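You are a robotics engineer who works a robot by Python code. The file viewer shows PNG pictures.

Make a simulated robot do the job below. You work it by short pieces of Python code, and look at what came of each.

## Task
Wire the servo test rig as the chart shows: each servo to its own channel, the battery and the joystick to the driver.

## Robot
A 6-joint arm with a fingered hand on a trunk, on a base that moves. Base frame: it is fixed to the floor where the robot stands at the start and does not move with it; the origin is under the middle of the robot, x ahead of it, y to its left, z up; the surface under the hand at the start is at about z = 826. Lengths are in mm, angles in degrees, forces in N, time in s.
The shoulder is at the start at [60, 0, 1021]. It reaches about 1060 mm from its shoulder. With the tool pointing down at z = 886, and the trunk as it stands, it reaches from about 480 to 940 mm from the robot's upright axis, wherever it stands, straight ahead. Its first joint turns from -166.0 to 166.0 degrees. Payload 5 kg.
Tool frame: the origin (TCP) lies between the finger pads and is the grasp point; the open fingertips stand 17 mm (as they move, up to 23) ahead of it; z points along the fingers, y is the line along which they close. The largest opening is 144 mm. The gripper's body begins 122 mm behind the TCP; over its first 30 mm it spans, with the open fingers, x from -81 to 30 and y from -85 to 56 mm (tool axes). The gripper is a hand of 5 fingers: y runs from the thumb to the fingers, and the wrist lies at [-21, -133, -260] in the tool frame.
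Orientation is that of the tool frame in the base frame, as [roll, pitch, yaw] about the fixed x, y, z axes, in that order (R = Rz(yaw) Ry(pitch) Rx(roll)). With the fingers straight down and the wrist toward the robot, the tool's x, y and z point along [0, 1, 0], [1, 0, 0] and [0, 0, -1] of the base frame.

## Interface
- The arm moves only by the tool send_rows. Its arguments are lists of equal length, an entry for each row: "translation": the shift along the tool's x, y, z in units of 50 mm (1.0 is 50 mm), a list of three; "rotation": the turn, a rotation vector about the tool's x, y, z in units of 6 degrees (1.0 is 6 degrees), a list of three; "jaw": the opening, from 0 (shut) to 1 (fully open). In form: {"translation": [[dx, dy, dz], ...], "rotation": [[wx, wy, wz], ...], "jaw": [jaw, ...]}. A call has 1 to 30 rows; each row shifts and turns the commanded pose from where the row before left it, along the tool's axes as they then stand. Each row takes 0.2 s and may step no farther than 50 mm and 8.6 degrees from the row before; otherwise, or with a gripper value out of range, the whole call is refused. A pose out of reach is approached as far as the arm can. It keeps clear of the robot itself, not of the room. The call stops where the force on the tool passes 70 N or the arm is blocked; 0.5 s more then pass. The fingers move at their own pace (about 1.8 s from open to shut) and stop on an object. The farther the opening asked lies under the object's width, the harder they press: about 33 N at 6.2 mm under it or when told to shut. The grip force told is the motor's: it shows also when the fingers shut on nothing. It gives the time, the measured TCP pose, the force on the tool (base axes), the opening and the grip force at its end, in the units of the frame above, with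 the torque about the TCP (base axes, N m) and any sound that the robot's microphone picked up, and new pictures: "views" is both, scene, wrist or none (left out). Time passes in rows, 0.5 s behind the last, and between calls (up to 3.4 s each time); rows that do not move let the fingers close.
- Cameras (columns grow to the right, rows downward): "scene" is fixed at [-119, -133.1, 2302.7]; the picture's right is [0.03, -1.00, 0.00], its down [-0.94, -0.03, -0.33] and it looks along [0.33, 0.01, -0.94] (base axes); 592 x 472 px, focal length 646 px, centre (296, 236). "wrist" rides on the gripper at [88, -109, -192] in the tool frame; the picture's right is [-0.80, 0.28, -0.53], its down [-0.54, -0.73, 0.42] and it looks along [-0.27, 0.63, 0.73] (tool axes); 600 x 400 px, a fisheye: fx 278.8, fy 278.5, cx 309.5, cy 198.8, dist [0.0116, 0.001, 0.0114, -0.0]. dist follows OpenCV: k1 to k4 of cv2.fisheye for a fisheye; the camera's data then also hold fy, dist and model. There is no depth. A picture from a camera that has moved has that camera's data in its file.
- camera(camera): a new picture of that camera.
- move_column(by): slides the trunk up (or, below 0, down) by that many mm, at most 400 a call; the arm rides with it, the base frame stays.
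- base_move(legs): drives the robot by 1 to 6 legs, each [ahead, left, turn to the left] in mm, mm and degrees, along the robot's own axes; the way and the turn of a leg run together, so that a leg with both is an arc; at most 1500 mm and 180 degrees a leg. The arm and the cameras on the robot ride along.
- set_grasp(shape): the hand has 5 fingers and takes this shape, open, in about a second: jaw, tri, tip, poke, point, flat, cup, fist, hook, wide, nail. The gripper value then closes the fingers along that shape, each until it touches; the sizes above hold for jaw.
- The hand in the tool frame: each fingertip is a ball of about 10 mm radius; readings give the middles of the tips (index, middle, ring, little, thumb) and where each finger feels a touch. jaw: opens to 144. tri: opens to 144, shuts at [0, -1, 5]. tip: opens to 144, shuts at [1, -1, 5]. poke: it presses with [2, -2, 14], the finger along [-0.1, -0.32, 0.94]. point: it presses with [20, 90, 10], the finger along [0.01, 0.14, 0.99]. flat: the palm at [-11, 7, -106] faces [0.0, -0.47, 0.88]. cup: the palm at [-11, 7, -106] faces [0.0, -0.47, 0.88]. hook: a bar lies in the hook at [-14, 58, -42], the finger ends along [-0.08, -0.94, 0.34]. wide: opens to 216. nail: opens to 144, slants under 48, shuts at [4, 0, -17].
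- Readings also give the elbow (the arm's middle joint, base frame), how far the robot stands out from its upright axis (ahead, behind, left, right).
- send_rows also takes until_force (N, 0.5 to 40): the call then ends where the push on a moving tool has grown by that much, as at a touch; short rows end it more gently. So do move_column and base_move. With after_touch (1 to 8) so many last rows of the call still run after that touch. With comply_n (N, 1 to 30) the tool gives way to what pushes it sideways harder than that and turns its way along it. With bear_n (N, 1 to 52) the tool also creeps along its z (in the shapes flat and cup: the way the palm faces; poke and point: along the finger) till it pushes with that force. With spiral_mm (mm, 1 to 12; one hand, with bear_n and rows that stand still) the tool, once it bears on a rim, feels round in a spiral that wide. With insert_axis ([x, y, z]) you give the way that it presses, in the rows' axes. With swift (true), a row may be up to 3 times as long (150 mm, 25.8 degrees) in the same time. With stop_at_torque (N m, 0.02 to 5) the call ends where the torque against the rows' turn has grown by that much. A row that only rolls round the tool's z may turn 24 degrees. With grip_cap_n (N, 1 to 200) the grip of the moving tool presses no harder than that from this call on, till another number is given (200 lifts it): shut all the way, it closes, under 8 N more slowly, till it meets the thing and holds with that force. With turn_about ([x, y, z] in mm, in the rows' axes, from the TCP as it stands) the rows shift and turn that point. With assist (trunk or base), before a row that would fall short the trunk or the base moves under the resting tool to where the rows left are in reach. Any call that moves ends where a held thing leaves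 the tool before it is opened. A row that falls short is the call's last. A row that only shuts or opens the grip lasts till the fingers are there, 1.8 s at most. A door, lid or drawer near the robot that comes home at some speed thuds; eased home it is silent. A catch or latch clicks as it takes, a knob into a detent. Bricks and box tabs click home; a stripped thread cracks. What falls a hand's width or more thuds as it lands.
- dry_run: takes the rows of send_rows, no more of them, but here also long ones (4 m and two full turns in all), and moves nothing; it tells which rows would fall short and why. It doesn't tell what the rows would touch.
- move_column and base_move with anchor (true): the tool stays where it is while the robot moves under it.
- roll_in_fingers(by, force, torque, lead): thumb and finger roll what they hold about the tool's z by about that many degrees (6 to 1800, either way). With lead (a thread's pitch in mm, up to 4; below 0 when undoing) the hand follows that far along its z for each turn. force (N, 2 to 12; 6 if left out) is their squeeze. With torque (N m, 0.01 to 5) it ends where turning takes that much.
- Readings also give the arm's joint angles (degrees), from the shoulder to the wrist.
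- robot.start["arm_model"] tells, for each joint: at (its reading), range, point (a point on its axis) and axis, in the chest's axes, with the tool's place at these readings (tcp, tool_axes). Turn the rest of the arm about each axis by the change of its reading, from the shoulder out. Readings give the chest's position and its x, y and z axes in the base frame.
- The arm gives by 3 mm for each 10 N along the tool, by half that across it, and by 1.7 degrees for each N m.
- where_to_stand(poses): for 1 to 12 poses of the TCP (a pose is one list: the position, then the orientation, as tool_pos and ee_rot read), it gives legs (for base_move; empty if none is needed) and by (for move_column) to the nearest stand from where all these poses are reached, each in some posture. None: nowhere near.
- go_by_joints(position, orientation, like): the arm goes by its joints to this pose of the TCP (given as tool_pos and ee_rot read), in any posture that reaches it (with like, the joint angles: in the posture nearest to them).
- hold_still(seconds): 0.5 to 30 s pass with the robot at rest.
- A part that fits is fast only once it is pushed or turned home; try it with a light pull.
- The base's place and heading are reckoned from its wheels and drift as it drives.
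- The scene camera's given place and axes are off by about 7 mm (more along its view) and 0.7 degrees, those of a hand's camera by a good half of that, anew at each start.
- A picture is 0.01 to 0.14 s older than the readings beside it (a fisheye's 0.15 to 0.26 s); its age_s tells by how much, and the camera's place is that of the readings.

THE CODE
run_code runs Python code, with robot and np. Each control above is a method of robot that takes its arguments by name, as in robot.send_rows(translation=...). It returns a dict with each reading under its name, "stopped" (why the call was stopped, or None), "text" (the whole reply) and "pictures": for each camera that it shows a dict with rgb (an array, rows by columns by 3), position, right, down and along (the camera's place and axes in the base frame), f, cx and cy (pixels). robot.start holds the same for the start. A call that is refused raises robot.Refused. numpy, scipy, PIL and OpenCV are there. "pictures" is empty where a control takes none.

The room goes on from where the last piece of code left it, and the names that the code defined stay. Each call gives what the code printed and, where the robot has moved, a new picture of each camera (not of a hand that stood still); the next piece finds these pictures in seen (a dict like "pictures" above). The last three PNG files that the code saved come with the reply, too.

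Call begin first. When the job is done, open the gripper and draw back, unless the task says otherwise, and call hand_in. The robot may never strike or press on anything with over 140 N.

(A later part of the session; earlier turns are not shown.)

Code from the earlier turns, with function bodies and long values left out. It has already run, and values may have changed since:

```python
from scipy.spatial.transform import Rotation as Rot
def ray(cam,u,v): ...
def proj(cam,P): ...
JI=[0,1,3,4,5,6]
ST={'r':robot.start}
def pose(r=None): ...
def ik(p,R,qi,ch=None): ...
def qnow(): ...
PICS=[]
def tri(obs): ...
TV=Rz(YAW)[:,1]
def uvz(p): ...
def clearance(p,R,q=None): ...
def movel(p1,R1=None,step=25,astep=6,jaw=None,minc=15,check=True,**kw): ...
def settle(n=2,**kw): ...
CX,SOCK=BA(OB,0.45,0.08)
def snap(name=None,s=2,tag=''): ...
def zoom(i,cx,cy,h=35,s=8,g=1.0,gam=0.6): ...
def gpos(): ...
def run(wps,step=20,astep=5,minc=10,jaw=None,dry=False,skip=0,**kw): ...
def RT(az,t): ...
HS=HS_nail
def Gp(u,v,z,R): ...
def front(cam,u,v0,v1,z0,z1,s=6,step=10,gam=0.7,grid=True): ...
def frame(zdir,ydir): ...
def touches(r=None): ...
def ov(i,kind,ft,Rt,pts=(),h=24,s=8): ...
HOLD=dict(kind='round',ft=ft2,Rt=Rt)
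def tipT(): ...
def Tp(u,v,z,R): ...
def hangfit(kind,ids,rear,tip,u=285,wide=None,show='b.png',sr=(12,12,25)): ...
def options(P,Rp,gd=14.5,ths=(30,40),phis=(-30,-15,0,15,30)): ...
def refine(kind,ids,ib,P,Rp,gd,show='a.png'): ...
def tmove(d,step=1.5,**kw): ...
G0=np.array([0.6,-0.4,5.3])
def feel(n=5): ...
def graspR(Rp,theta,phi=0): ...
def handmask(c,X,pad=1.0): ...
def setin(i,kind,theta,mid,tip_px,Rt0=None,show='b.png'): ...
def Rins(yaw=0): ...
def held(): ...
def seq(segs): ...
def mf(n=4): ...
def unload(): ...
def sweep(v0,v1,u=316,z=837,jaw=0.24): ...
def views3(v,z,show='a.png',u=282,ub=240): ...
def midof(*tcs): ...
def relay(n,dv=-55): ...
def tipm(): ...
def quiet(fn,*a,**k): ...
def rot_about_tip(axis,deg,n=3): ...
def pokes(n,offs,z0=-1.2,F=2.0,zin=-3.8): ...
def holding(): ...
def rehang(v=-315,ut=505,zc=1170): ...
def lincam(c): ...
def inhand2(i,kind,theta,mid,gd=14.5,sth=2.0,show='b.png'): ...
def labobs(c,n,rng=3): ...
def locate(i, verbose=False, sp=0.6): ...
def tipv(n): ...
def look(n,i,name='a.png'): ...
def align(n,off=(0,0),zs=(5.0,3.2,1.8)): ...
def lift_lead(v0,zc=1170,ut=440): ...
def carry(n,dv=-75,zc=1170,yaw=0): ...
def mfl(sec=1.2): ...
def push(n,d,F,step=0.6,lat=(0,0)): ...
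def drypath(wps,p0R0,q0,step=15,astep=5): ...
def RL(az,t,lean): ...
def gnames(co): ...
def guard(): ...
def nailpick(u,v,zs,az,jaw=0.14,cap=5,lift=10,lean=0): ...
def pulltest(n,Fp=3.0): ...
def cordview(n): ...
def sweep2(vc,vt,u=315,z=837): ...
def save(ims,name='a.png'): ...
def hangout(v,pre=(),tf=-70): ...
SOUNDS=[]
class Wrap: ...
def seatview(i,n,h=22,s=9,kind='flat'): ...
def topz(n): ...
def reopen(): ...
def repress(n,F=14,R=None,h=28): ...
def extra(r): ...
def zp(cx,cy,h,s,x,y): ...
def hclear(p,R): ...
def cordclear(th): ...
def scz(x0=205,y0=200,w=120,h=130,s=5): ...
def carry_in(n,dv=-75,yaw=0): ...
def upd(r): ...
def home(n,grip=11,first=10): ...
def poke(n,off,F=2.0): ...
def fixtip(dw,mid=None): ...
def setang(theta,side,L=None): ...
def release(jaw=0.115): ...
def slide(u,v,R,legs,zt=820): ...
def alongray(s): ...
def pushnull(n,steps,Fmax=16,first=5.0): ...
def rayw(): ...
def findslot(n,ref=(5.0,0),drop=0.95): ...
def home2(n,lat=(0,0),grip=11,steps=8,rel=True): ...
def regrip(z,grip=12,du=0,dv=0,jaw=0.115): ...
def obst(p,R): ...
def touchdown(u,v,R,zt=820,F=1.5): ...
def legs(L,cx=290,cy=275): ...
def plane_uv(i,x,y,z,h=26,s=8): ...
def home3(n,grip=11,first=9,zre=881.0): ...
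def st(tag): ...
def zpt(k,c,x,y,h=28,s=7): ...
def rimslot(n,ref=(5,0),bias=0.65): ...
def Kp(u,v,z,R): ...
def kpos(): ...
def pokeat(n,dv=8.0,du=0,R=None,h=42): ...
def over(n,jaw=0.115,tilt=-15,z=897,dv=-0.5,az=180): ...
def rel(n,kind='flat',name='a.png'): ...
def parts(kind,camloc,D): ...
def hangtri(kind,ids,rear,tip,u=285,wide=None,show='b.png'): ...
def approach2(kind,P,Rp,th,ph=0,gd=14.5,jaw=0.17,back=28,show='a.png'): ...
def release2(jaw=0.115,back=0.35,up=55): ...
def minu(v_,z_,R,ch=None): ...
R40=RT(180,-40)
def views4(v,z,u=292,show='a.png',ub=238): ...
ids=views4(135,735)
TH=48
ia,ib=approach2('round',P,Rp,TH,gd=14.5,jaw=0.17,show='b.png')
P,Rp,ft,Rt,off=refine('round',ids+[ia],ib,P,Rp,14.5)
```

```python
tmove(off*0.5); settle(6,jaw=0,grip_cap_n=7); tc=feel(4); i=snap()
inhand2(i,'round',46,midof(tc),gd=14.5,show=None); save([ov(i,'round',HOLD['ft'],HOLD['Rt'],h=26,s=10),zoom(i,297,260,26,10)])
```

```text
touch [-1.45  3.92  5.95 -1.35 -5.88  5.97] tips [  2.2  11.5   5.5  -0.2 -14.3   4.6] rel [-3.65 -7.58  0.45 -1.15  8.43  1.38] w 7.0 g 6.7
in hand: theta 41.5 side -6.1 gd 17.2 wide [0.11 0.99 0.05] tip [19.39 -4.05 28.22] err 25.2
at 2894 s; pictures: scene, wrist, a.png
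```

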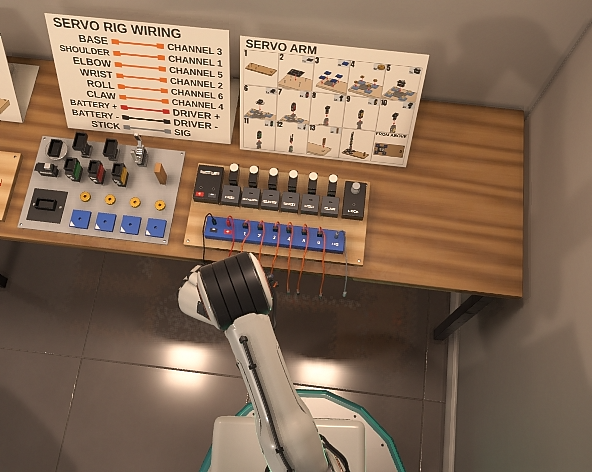

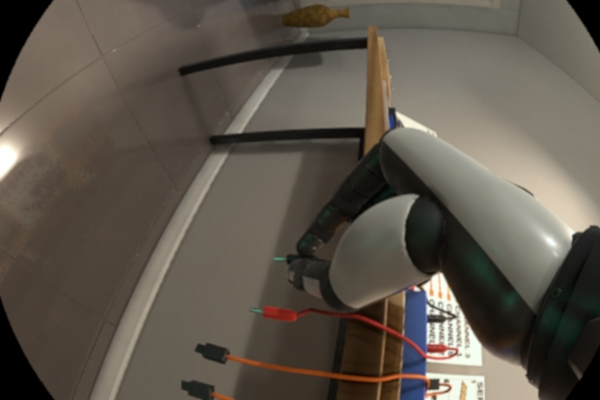

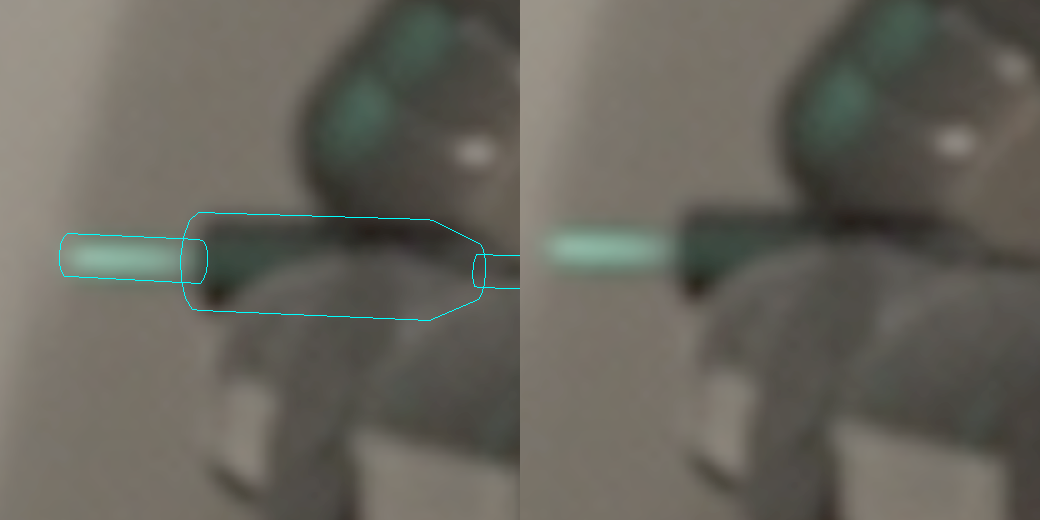

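```python
settle(5,jaw=0.15); nn=np.array([-np.cos(np.radians(TH)),0,np.sin(np.radians(TH))]); tmove(nn*2.8); settle(6)
ib=snap(); settle(6,jaw=0,grip_cap_n=7); tc=feel(4); i=snap()
inhand2(i,'round',46,midof(tc),gd=14.5,show=None); save([zoom(ib,297,260,26,10),ov(i,'round',HOLD['ft'],HOLD['Rt'],h=26,s=10),zoom(i,297,260,26,10)])
```

```text
touch [ 1.98  2.85  4.2   2.1  -5.9   3.97] tips [  2.1  10.8   5.4   0.2 -14.5   3.7] rel [-0.12 -7.95 -1.2   1.9   8.6   0.27] w 7.2 g 6.9
in hand: theta 44.9 side -6.0 gd 17.0 wide [0.12 0.99 0.03] tip [22.77 -3.99 25.51] err 30.6
at 2903 s; pictures: scene, wrist, a.png
```

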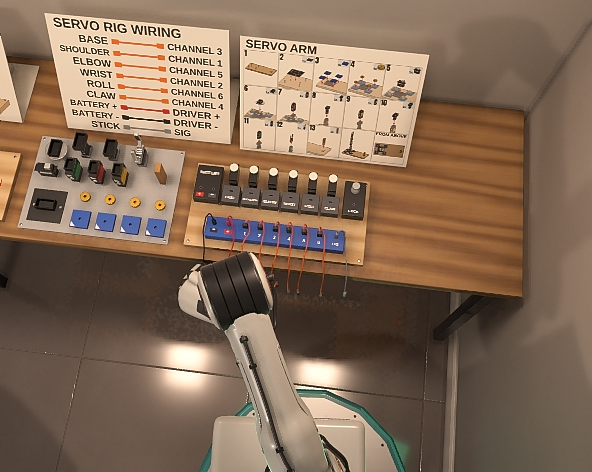

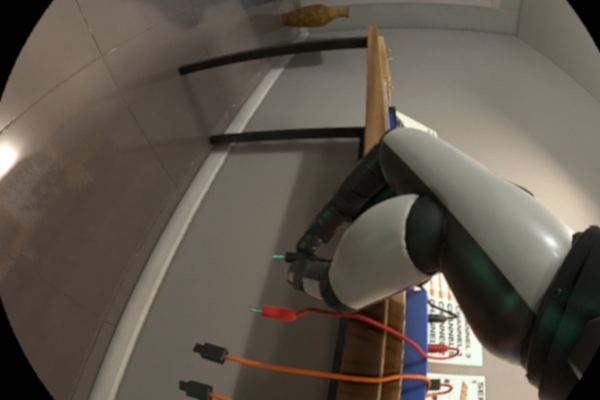

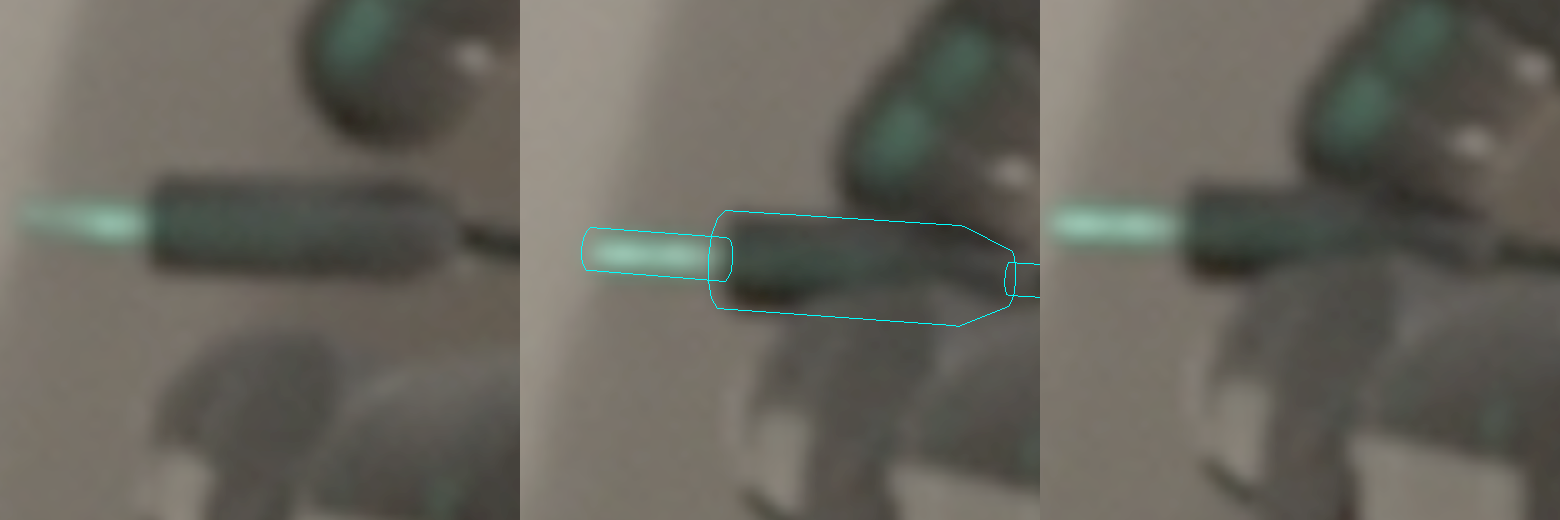

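```python
def stage(Ws,step=10,astep=3,minc=3,F=3,cx=300,cy=270,h=90,s=3,name='a.png'):
    ims=[]; ok=True
    for wps in Ws:
        r=run(wps,step=step,astep=astep,minc=minc,until_force=F); settle(1); ims.append(zoom(snap(),cx,cy,h,s,gam=0.8)); f=uvz(np.array(ST['r']['contact_force']))
        print(gpos().round(),f.round(1),r['stopped'])
        if r['stopped'] or not held(): ok=False; break
    save(ims[-3:],name); return ok
ok=stage([[Gp(278,136,765,RT(180,-45)),Gp(262,138,810,RT(180,-38))],[Gp(258,140,860,RT(180,-32))],[Gp(275,145,915,RT(180,-32))]])
```

```text
[262. 137. 809.] [-0.   0.1 -0.5] None
[257. 142. 862.] [-0.1 -0.2 -0.8] None
[274. 145. 914.] [ 0.1 -0.8 -0.8] None
at 2913 s; pictures: scene, wrist, a.png
```

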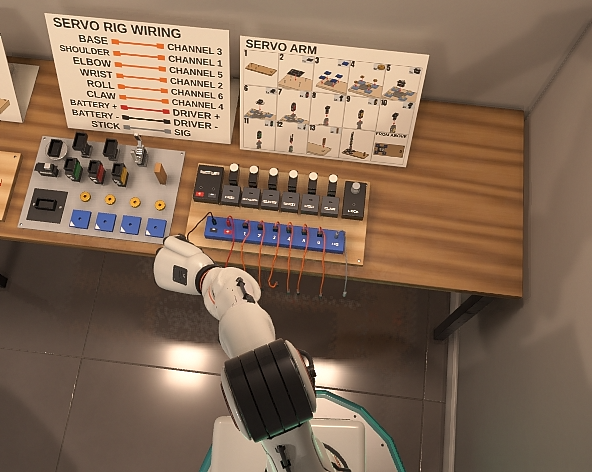

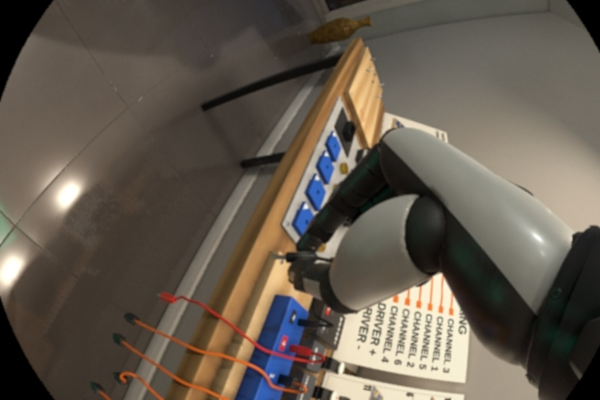

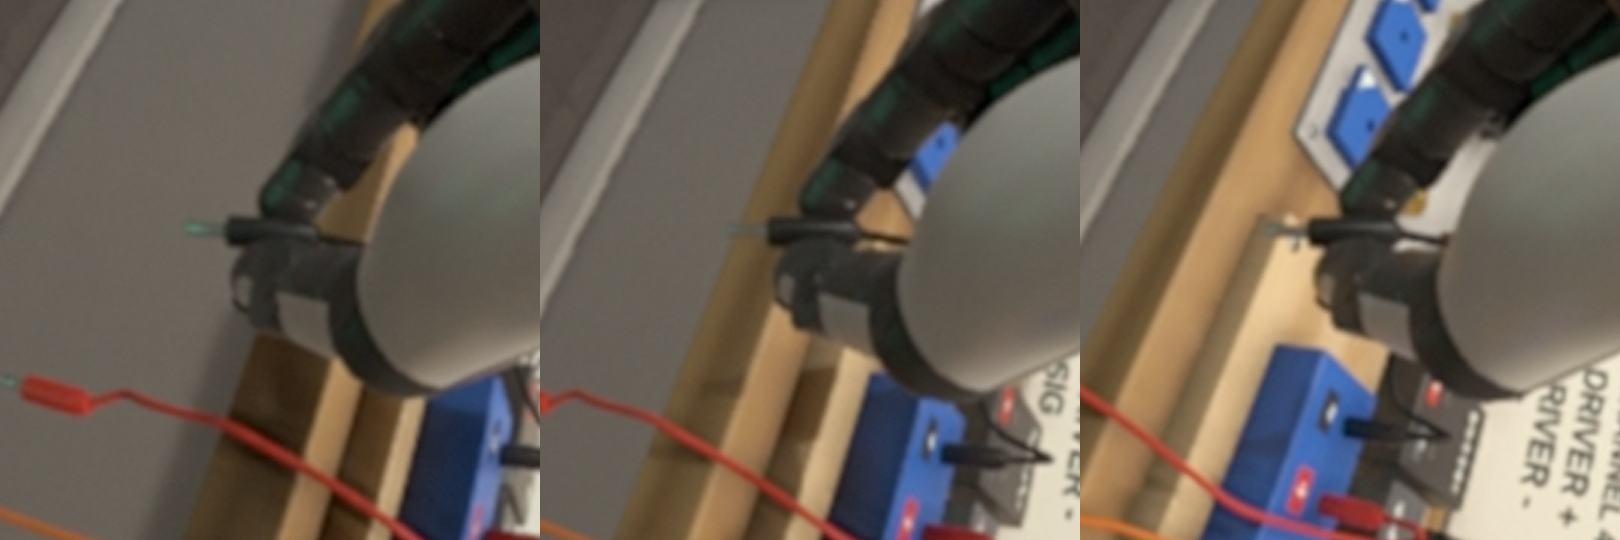

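```python
ok=stage([[Gp(320,145,975,RT(180,-35))],[Gp(390,140,1010,RT(180,-38))],[Gp(450,130,995,RT(180,-42))]],h=110,s=3,cx=290,cy=280)
save([scz(170,130,110,130,6)],'b.png')
```

```text
[320. 143. 975.] [-1.   0.6  0.7] None
[ 391.  141. 1009.] [-0.2 -0.9 -0.6] None
[449. 131. 997.] [0.5 0.1 0.2] None
at 2924 s; pictures: scene, wrist, a.png, b.png
```

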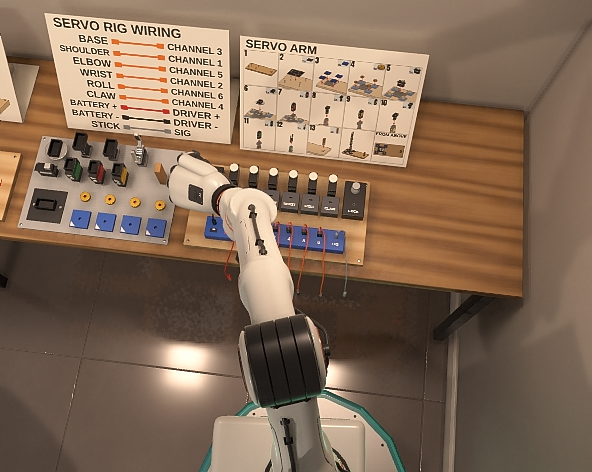

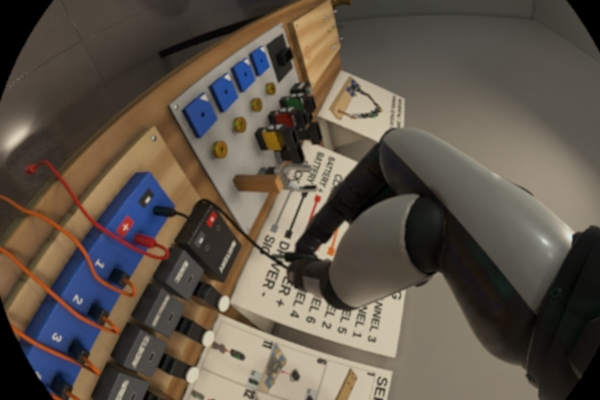

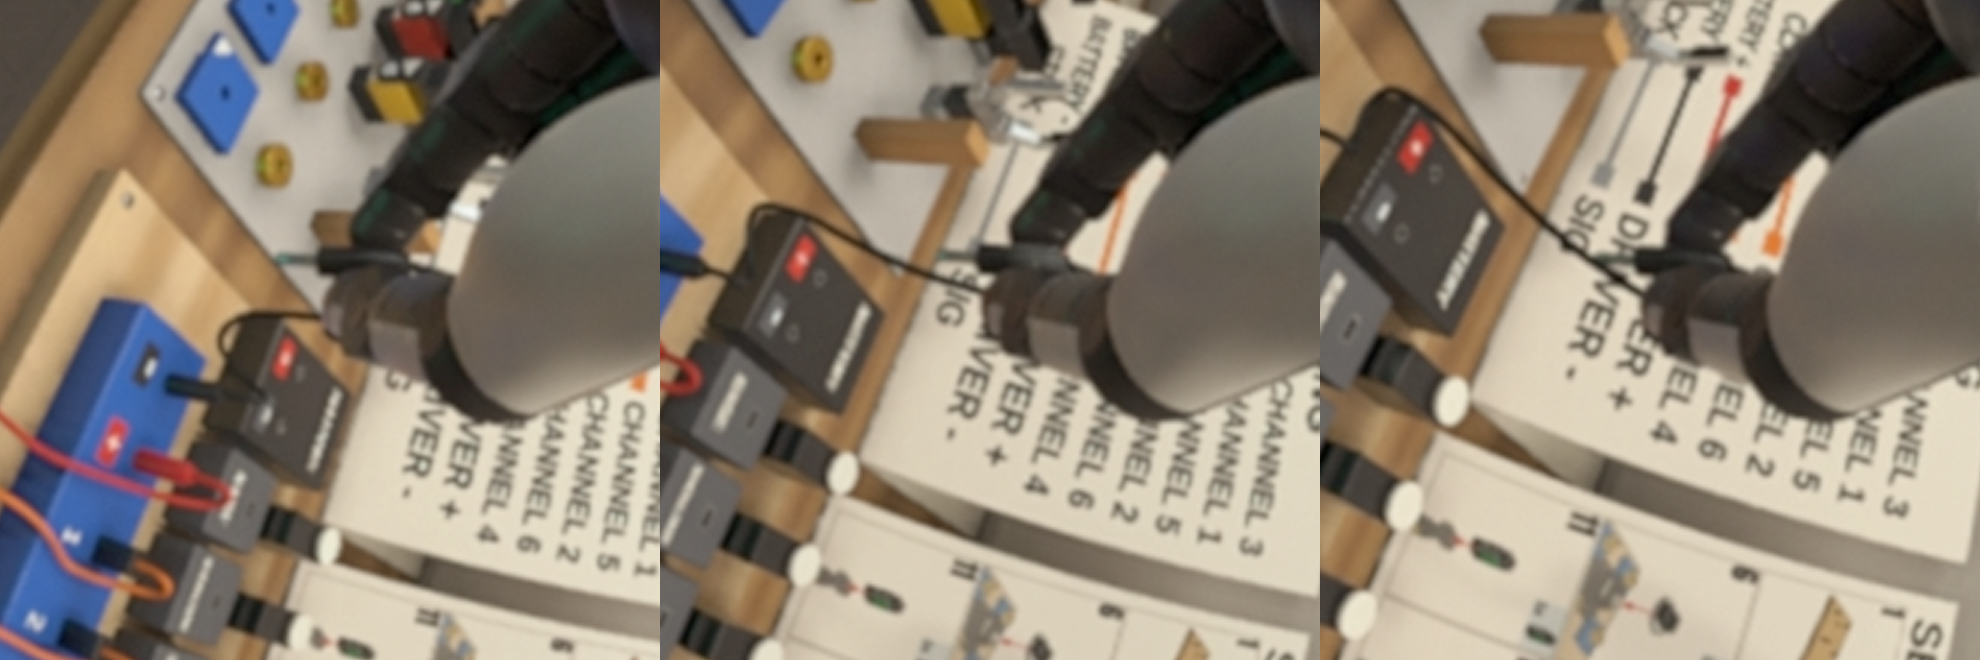

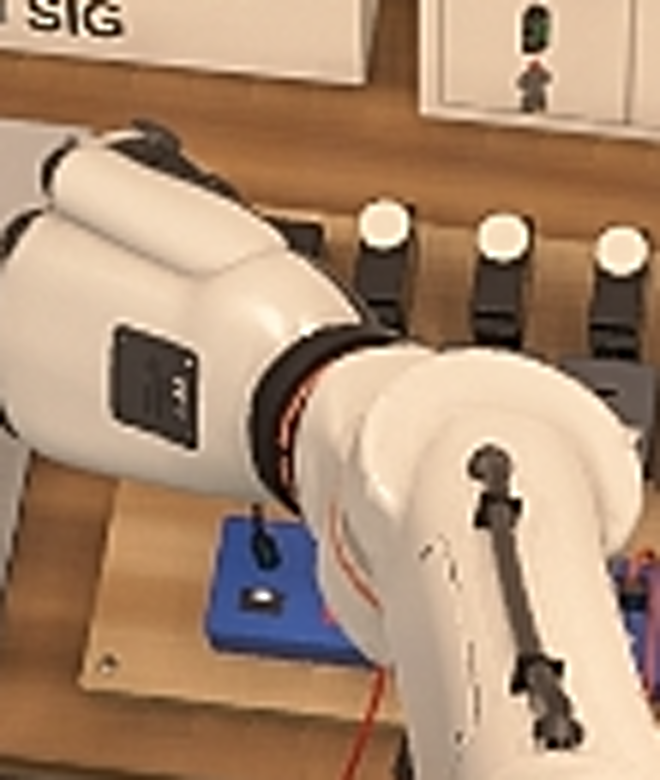

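```python
s_=SOCK['B-']; Ri=Rins(10); print(obst(*Tp(*s_,Ri)))
ok=stage([[Tp(s_[0],s_[1]-10,s_[2]+70,Ri)],[Tp(s_[0],s_[1]-5,s_[2]+35,Ri)],[Tp(s_[0],s_[1],s_[2]+12,Ri)]],h=80,s=4,cx=280,cy=260,minc=-20,step=8)
save([scz(170,130,110,130,6)],'b.png')
```

```text
{'knob': (242, 18), 'servos': (12, 1), 'box': (222, 18), 'board': (44, 1), 'chart': (139, 1)}
[474. 128. 965.] [0.4 0.3 0.2] None
[473. 134. 927.] [ 0.7  0.2 -0.2] None
[477. 138. 906.] [0.3 0.9 0. ] None
at 2931 s; pictures: scene, wrist, a.png, b.png
```

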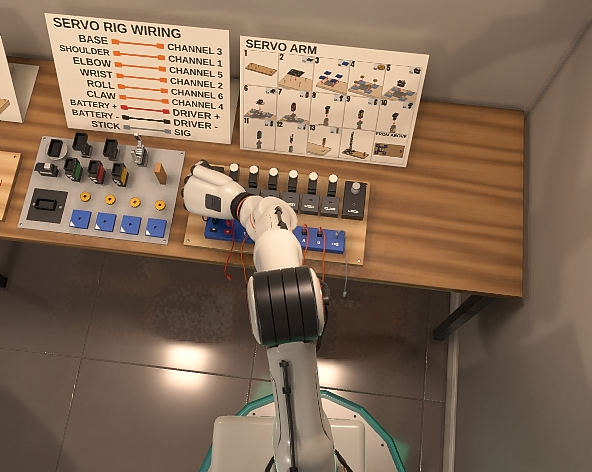

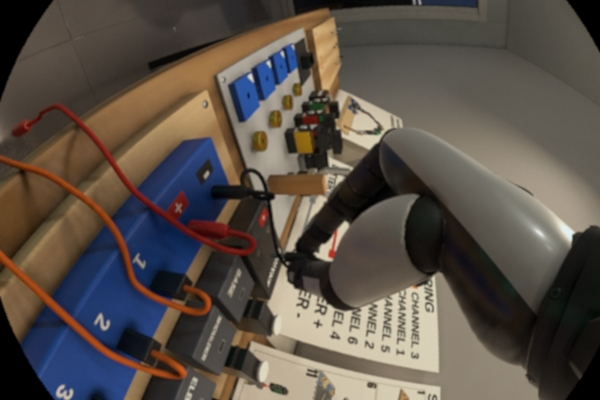

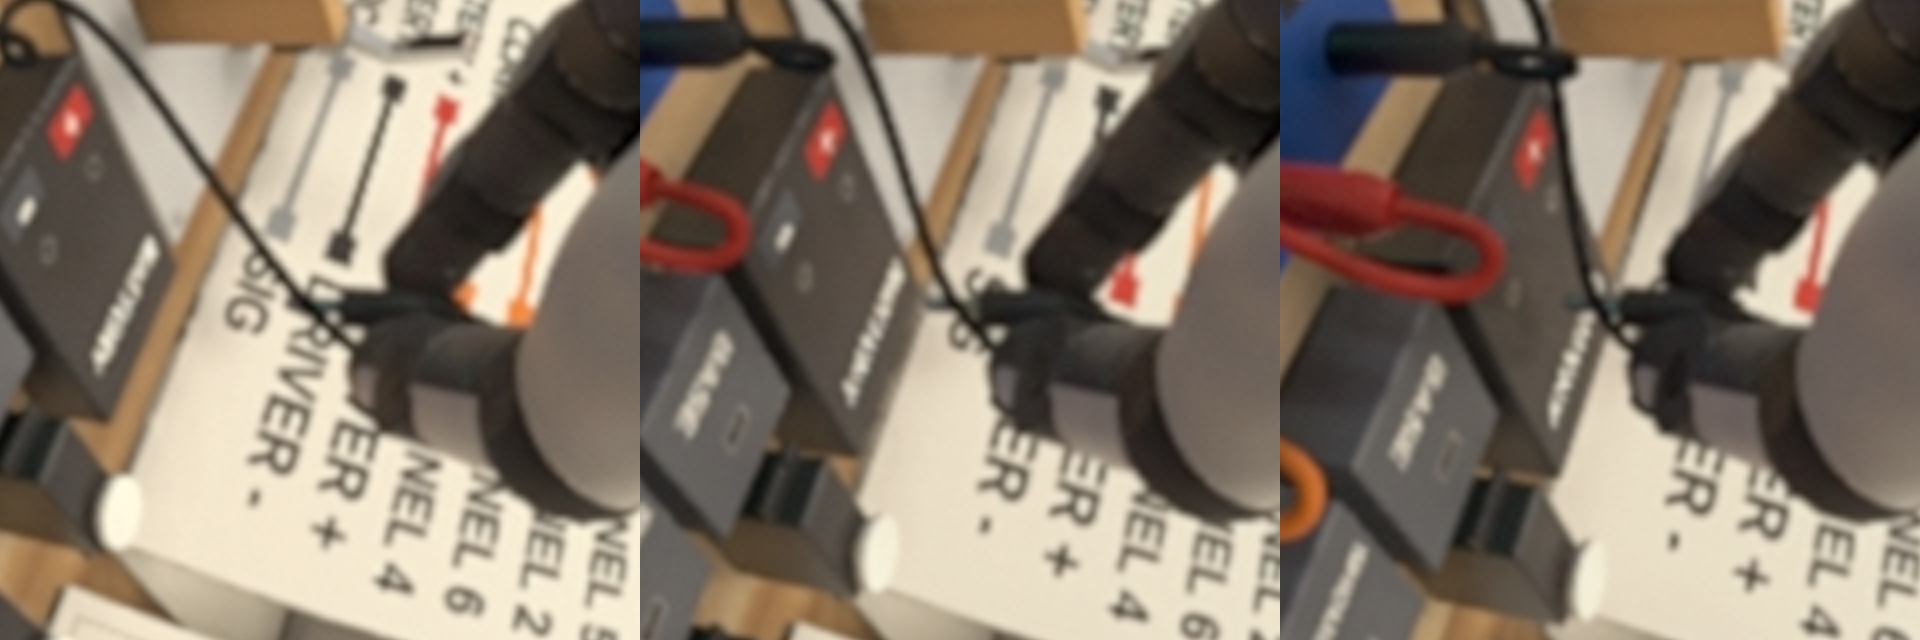

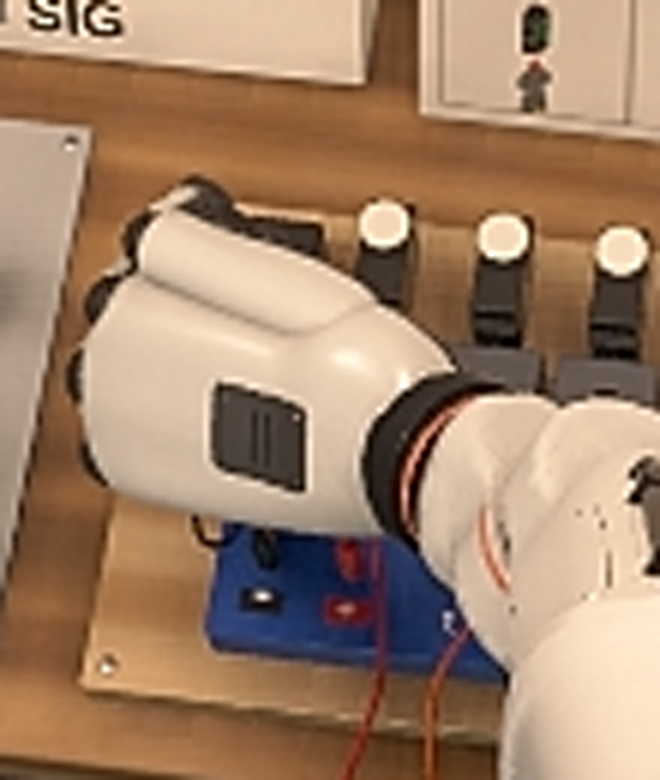

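```python
k0=len(SOUNDS); n='B-'
t,i,k=tipv(n); print(t,k); look(n,i,'b.png')
t,i=align(n,(0,0),zs=(7,4,2.2)); look(n,i); save([zoom(i,275,245,45,10,g=1.5)],'c.png')
```

```text
[ 2.84  0.51 12.76] 5
aligned [0.94 0.14 2.14] 5
at 2935 s; pictures: scene, wrist, b.png, a.png, c.png
```

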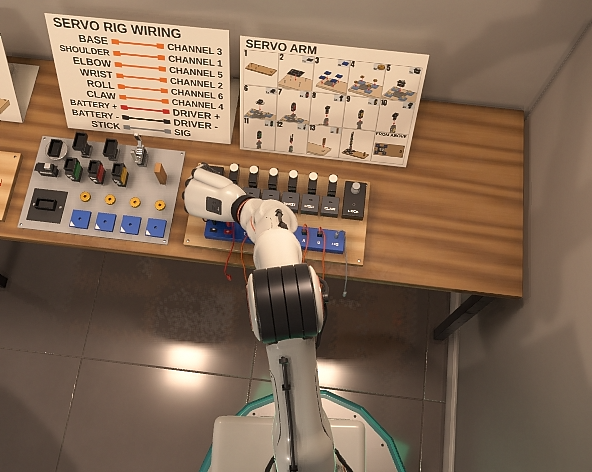

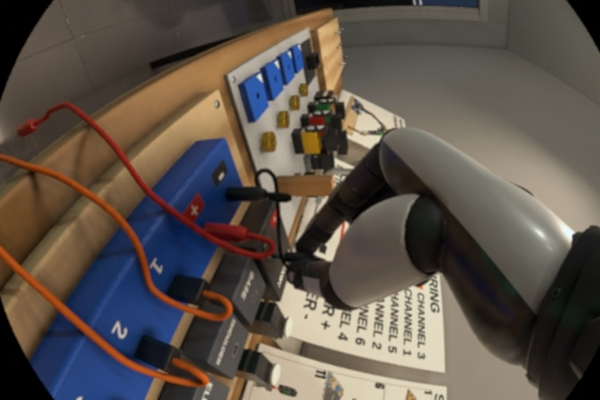

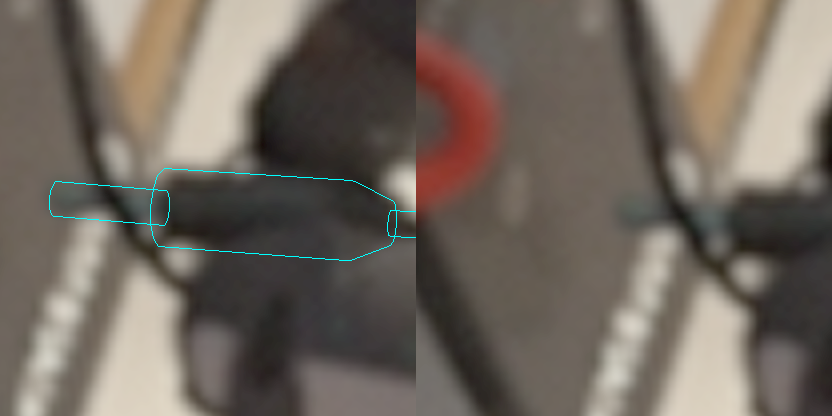

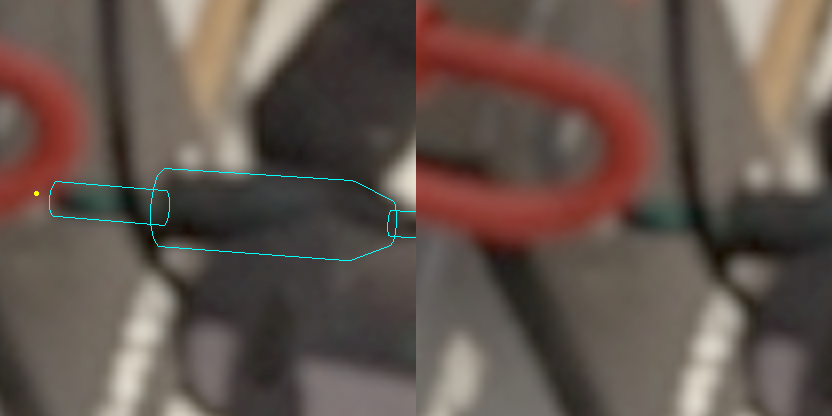

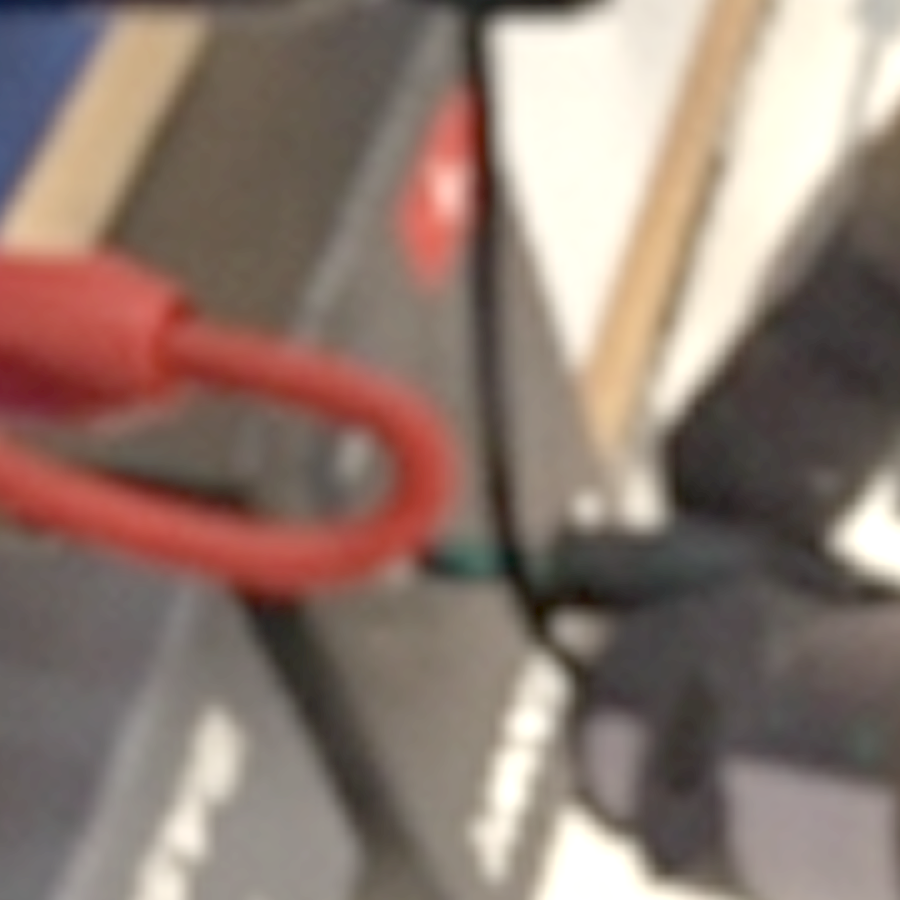

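```python
def findpic(g):
    return min(range(len(PICS)-40,len(PICS)),key=lambda i:np.linalg.norm(uvz(PICS[i]['pose'][0]+PICS[i]['pose'][1]@G0)-g))
i1=findpic([391,141,1009]); i2=findpic([449,131,997]); i3=len(PICS)-1
Pt,e=tri([(PICS[i1],283.3,218.3),(PICS[i2],276.7,184),(PICS[i3],331,186)]); print(uvz(Pt),e)
def kitc(p,R):
    Q=uvz(HS[:,:3]@R.T+p); t=uvz(Pt); d=np.sqrt(np.maximum(np.hypot(Q[:,0]-t[0],Q[:,1]-t[1])-14,0)**2+np.maximum(Q[:,2]-t[2]-3,0)**2)-HS[:,3]; return round(d.min()),int(d.argmin())
for n_ in ('B-','B+'):
  for yw in (10,-30,-60,-80):
    p,R=Tp(*(SOCK[n_]-[0,0,13]),Rins(yw)); q,e=ik(p,R,qnow()); print(n_,yw,q[JI].round(),round(e),kitc(p,R),clearance(p,R,q)['kit'],obst(p,R)['servos'])
```

```text
[494.8  267.87 897.96] [1.0, 1.1, 0.8]
B- 10 [-10.  42. 109. -47. -48. -13.] 0 (73, 10) (28, 2) (11, 1)
B- -30 [-28.  41. 111.  38. -40. -58.] 0 (59, 3) (23, 2) (22, 1)
B- -60 [-37.  49.  94.  98. -55. -83.] 0 (45, 4) (29, 2) (27, 0)
B- -80 [-39.  59.  74. 126. -73. -87.] 0 (45, 4) (33, 3) (20, 0)
B+ 10 [-13.  43. 107. -44. -46. -14.] 0 (49, 10) (6, 0) (33, 5)
B+ -30 [-31.  43. 108.  43. -39. -62.] 0 (35, 3) (7, 2) (42, 1)
B+ -60 [-39.  52.  89. 102. -56. -86.] 0 (26, 3) (8, 2) (51, 1)
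B+ -80 [-41.  62.  68. 130. -76. -89.] 0 (33, 4) (12, 2) (50, 0)
at 2935 s; pictures: none, as the robot has not moved
```

```python
s_=SOCK['B-']
ok=stage([[Tp(s_[0],s_[1],s_[2]+28,Rins(10)),Tp(s_[0],s_[1],s_[2]+28,Rins(-25))],[Tp(s_[0],s_[1],s_[2]+28,Rins(-60))],[Tp(s_[0],s_[1],s_[2]+9,Rins(-60))]],h=60,s=5,cx=280,cy=255,minc=-20,step=8)
t,i,k=tipv('B-'); print(t,k); look('B-',i,'b.png')
```

```text
[473. 139. 922.] [-0.8  0.4 -0.4] None
[473. 137. 923.] [-0.4 -0.1 -0.1] None
[474. 137. 902.] [ 0.2 -0.6 -0.3] None
[ 1.04 -0.46  7.84] 5
at 2944 s; pictures: scene, wrist, a.png, b.png
```

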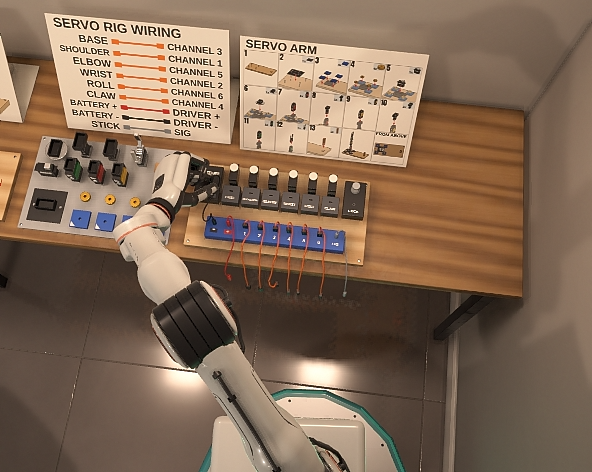

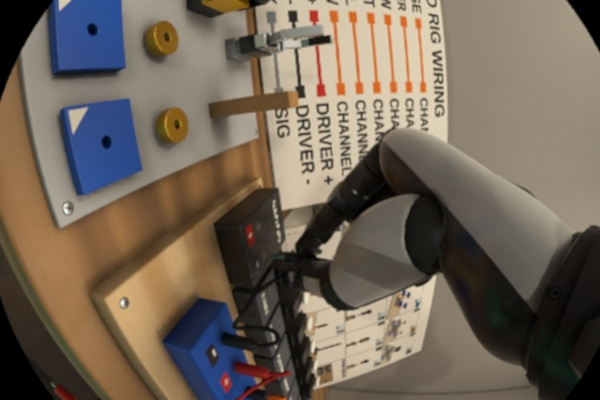

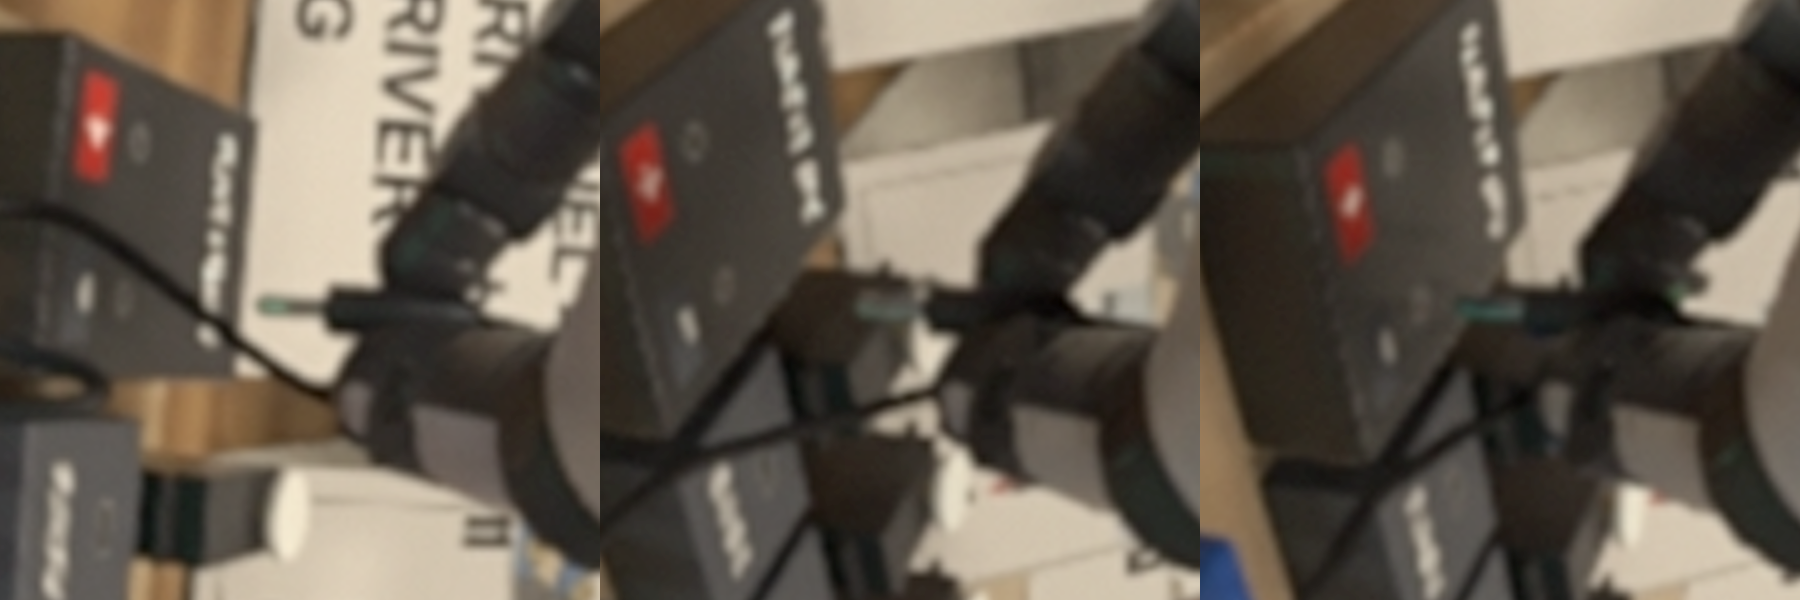

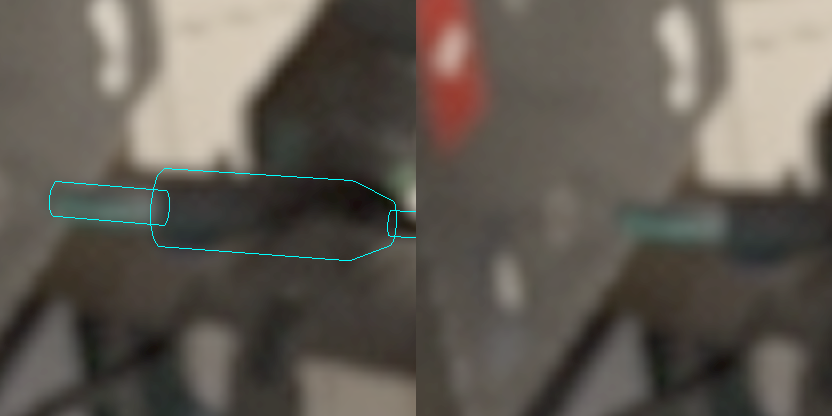

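```python
def pixfix(i,dx,dy):
    # shift the held tip by image pixels (right, down) at its distance
    c=PICS[i]; p,R=c['pose']; t=p+R@tipT(); px=proj(c,t)+[dx,dy]; t2=c['position']+ray(c,*px)*np.linalg.norm(t-c['position'])
    d=R.T@(t2-t); fixtip(uvz(pose()[1]@d))
pixfix(i,-0.3,1.1); n='B-'; k0=len(SOUNDS)
t,i=align(n,(0,0),zs=(4,2.2)); look(n,i,'b.png')
t,f,i=poke(n,(0,0)); look(n,i)
```

```text
theta 44.9 side -6.5 gd 17.2 tip [22.51 -4.93 25.89]
aligned [-0.02  0.1   2.46] 5
poke (0, 0) -> [ 0.15 -0.81 -1.11] 4 F [ 0.01 -0.17  1.2 ] z0 -0.93
at 2949 s; pictures: scene, wrist, b.png, a.png
```

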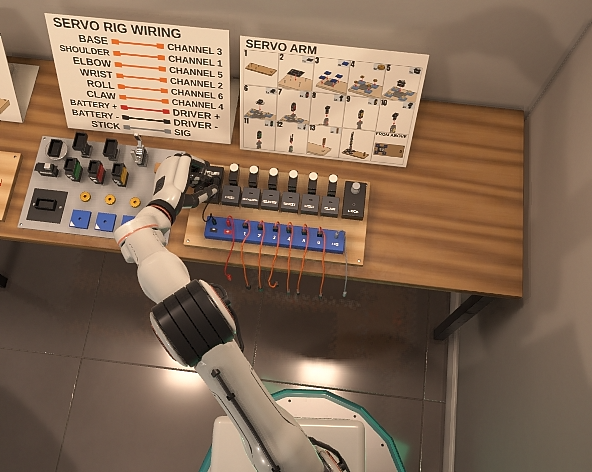

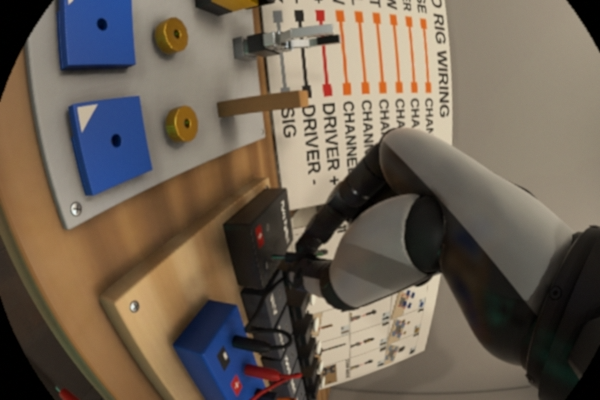

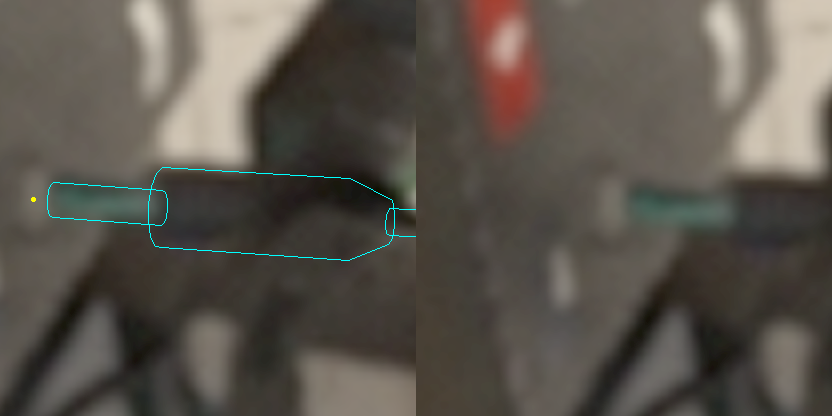

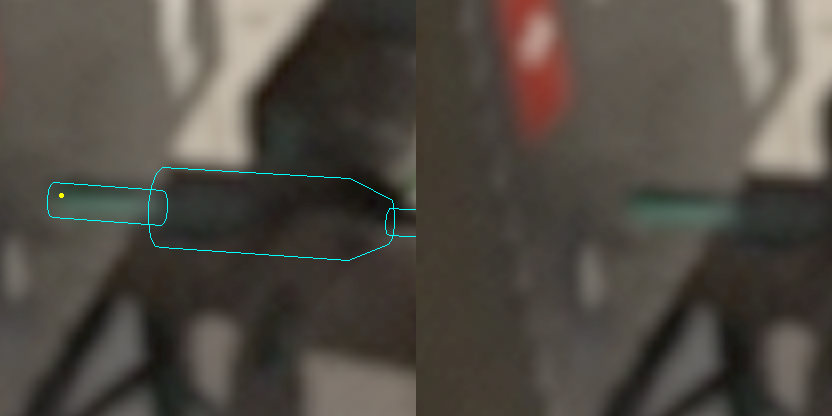

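```python
def seek(n,zr,offs,drop=1.6):
    d=rayw(); h=d[:2]/np.linalg.norm(d[:2]); w=np.array([-h[1],h[0]])
    for a,b in offs:
        t,f,i=poke(n,np.round(h*a+w*b,1)); z=t[2]+0.15*f[2]
        if z<zr-drop: look(n,i); return True
        if not held(): break
    look(n,i); return False
print(seek('B-',-0.93,[(2,0.3),(-2,0.3),(4,0.3)]))
```

```text
poke [ 1.8 -0.8] -> [ 1.62 -0.59 -1.21] 4 F [0.03 0.06 1.66] z0 -0.96 
poke [-1.5  1.3] -> [-1.9   0.82 -1.14] 4 F [-0.14  0.53  1.04] z0 -0.98 
poke [ 3.5 -1.9] -> [ 2.69 -2.6  -4.82] 4 F [-0.16 -0.05  1.18] z0 -4.64 
True
at 2967 s; pictures: scene, wrist, a.png
```

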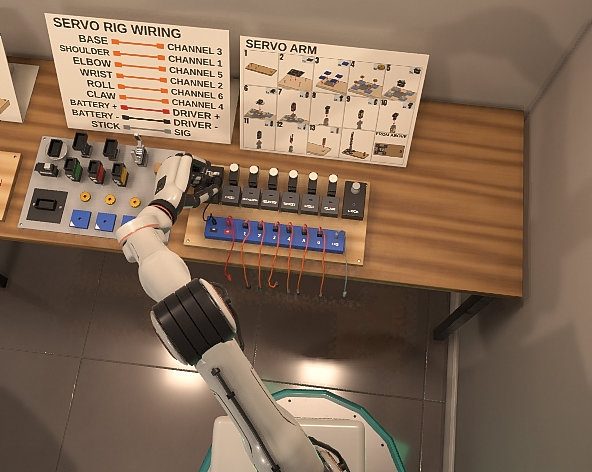

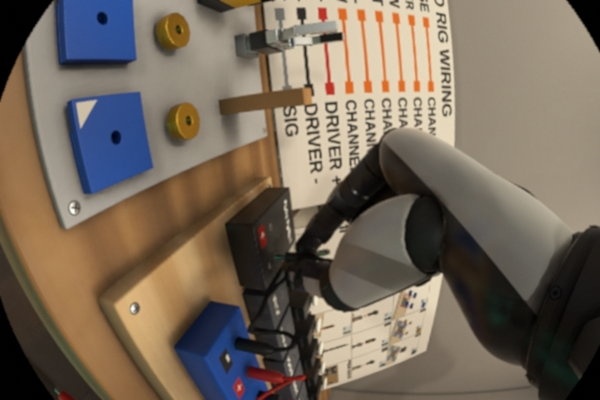

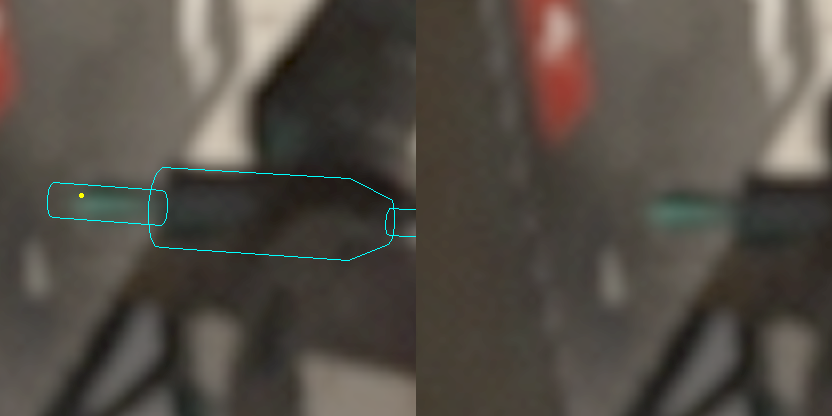

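```python
def upright(yaw,s=None):
    if s: alongray(s)
    p,R=pose(); t=p+R@tipT(); R2=Rins(yaw); print('turn %.1f'%np.degrees(Rot.from_matrix(R2@R.T).magnitude()))
    r=movel(t-R2@tipT(),R2,step=1.5,astep=1.2,check=False); f=mfl(0.5); print(f,touches())
upright(-60,-3.6); t,i,k=tipv('B-'); print(t); look('B-',i,'b.png')
ok=home3('B-',grip=11,first=13); print(ok)
```

```text
theta 50.7 side -9.8 gd 16.0 tip [23.47 -6.45 22.77]
turn 7.7
[-0.67 -0.02  0.8 ] [[2.2, 4.6, 3.9], None, None, None, [1.9, -6.3, 3.6]]
[-0.47  0.46 -2.73]
push 13 11 -> [  1.64  -0.1  -11.56] 2 F [ 0.12 -1.07 10.85] free [0.3, 3.5, 4.9] [-0.8, -5.7, 3.1]
push 2.5 4 -> [  0.72  -0.1  -13.27] 3 F [ 0.61 -1.16 11.54] free [1.0, 4.4, 6.6] [-2.1, -5.9, 2.8]
[474.09 138.61 879.6 ] []
False
at 2975 s; pictures: scene, wrist, b.png, a.png
```

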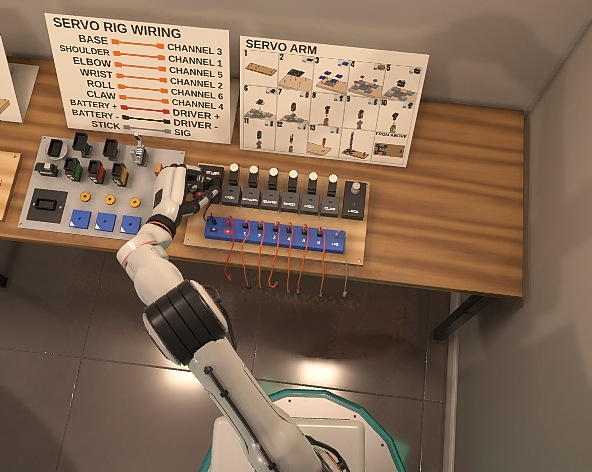

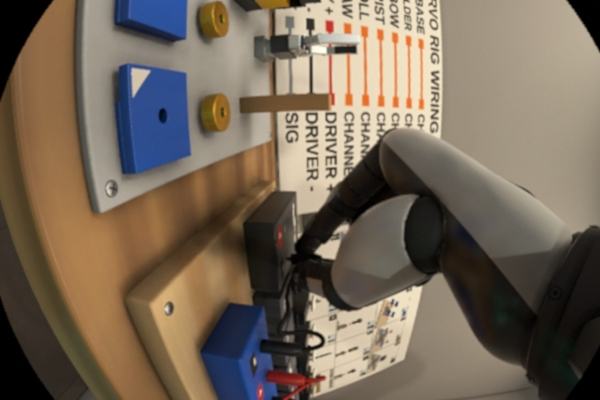

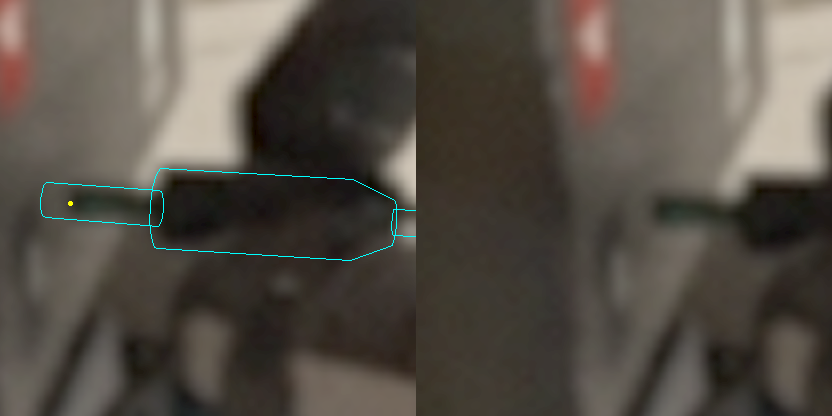

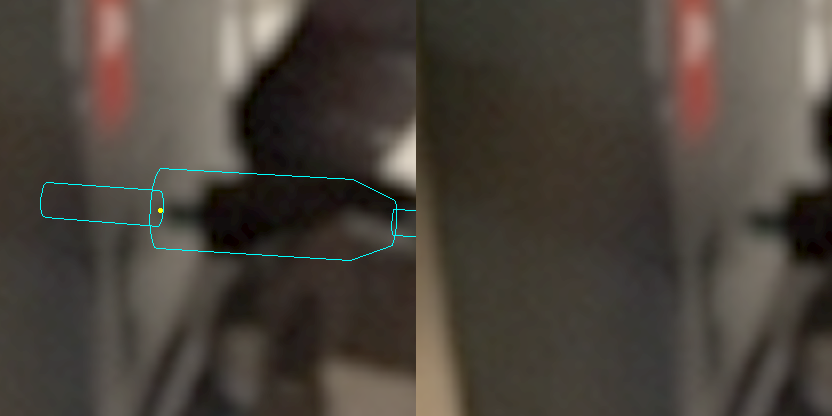

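```python
k0=len(SOUNDS)
ia=regrip(886,grip=13,jaw=0.125); ib=snap()
save([zoom(i,290,255,30,9,g=1.6) for i in (ia,ib)],'b.png'); rel('B-','round')
```

```text
touch [ 0.5   4.3   5.8   0.23 -5.63  4.83] tips [  2.   11.1   6.3  -0.1 -13.7   3.8] rel [-1.5  -6.8  -0.5   0.33  8.07  1.03] w 5.7 g 13.2
[472.99 138.32 884.78] [0.02 0.27 0.37]
rel [-0.16 -0.08 21.79] 2 w 5.7
at 2986 s; pictures: scene, wrist, b.png, a.png
```

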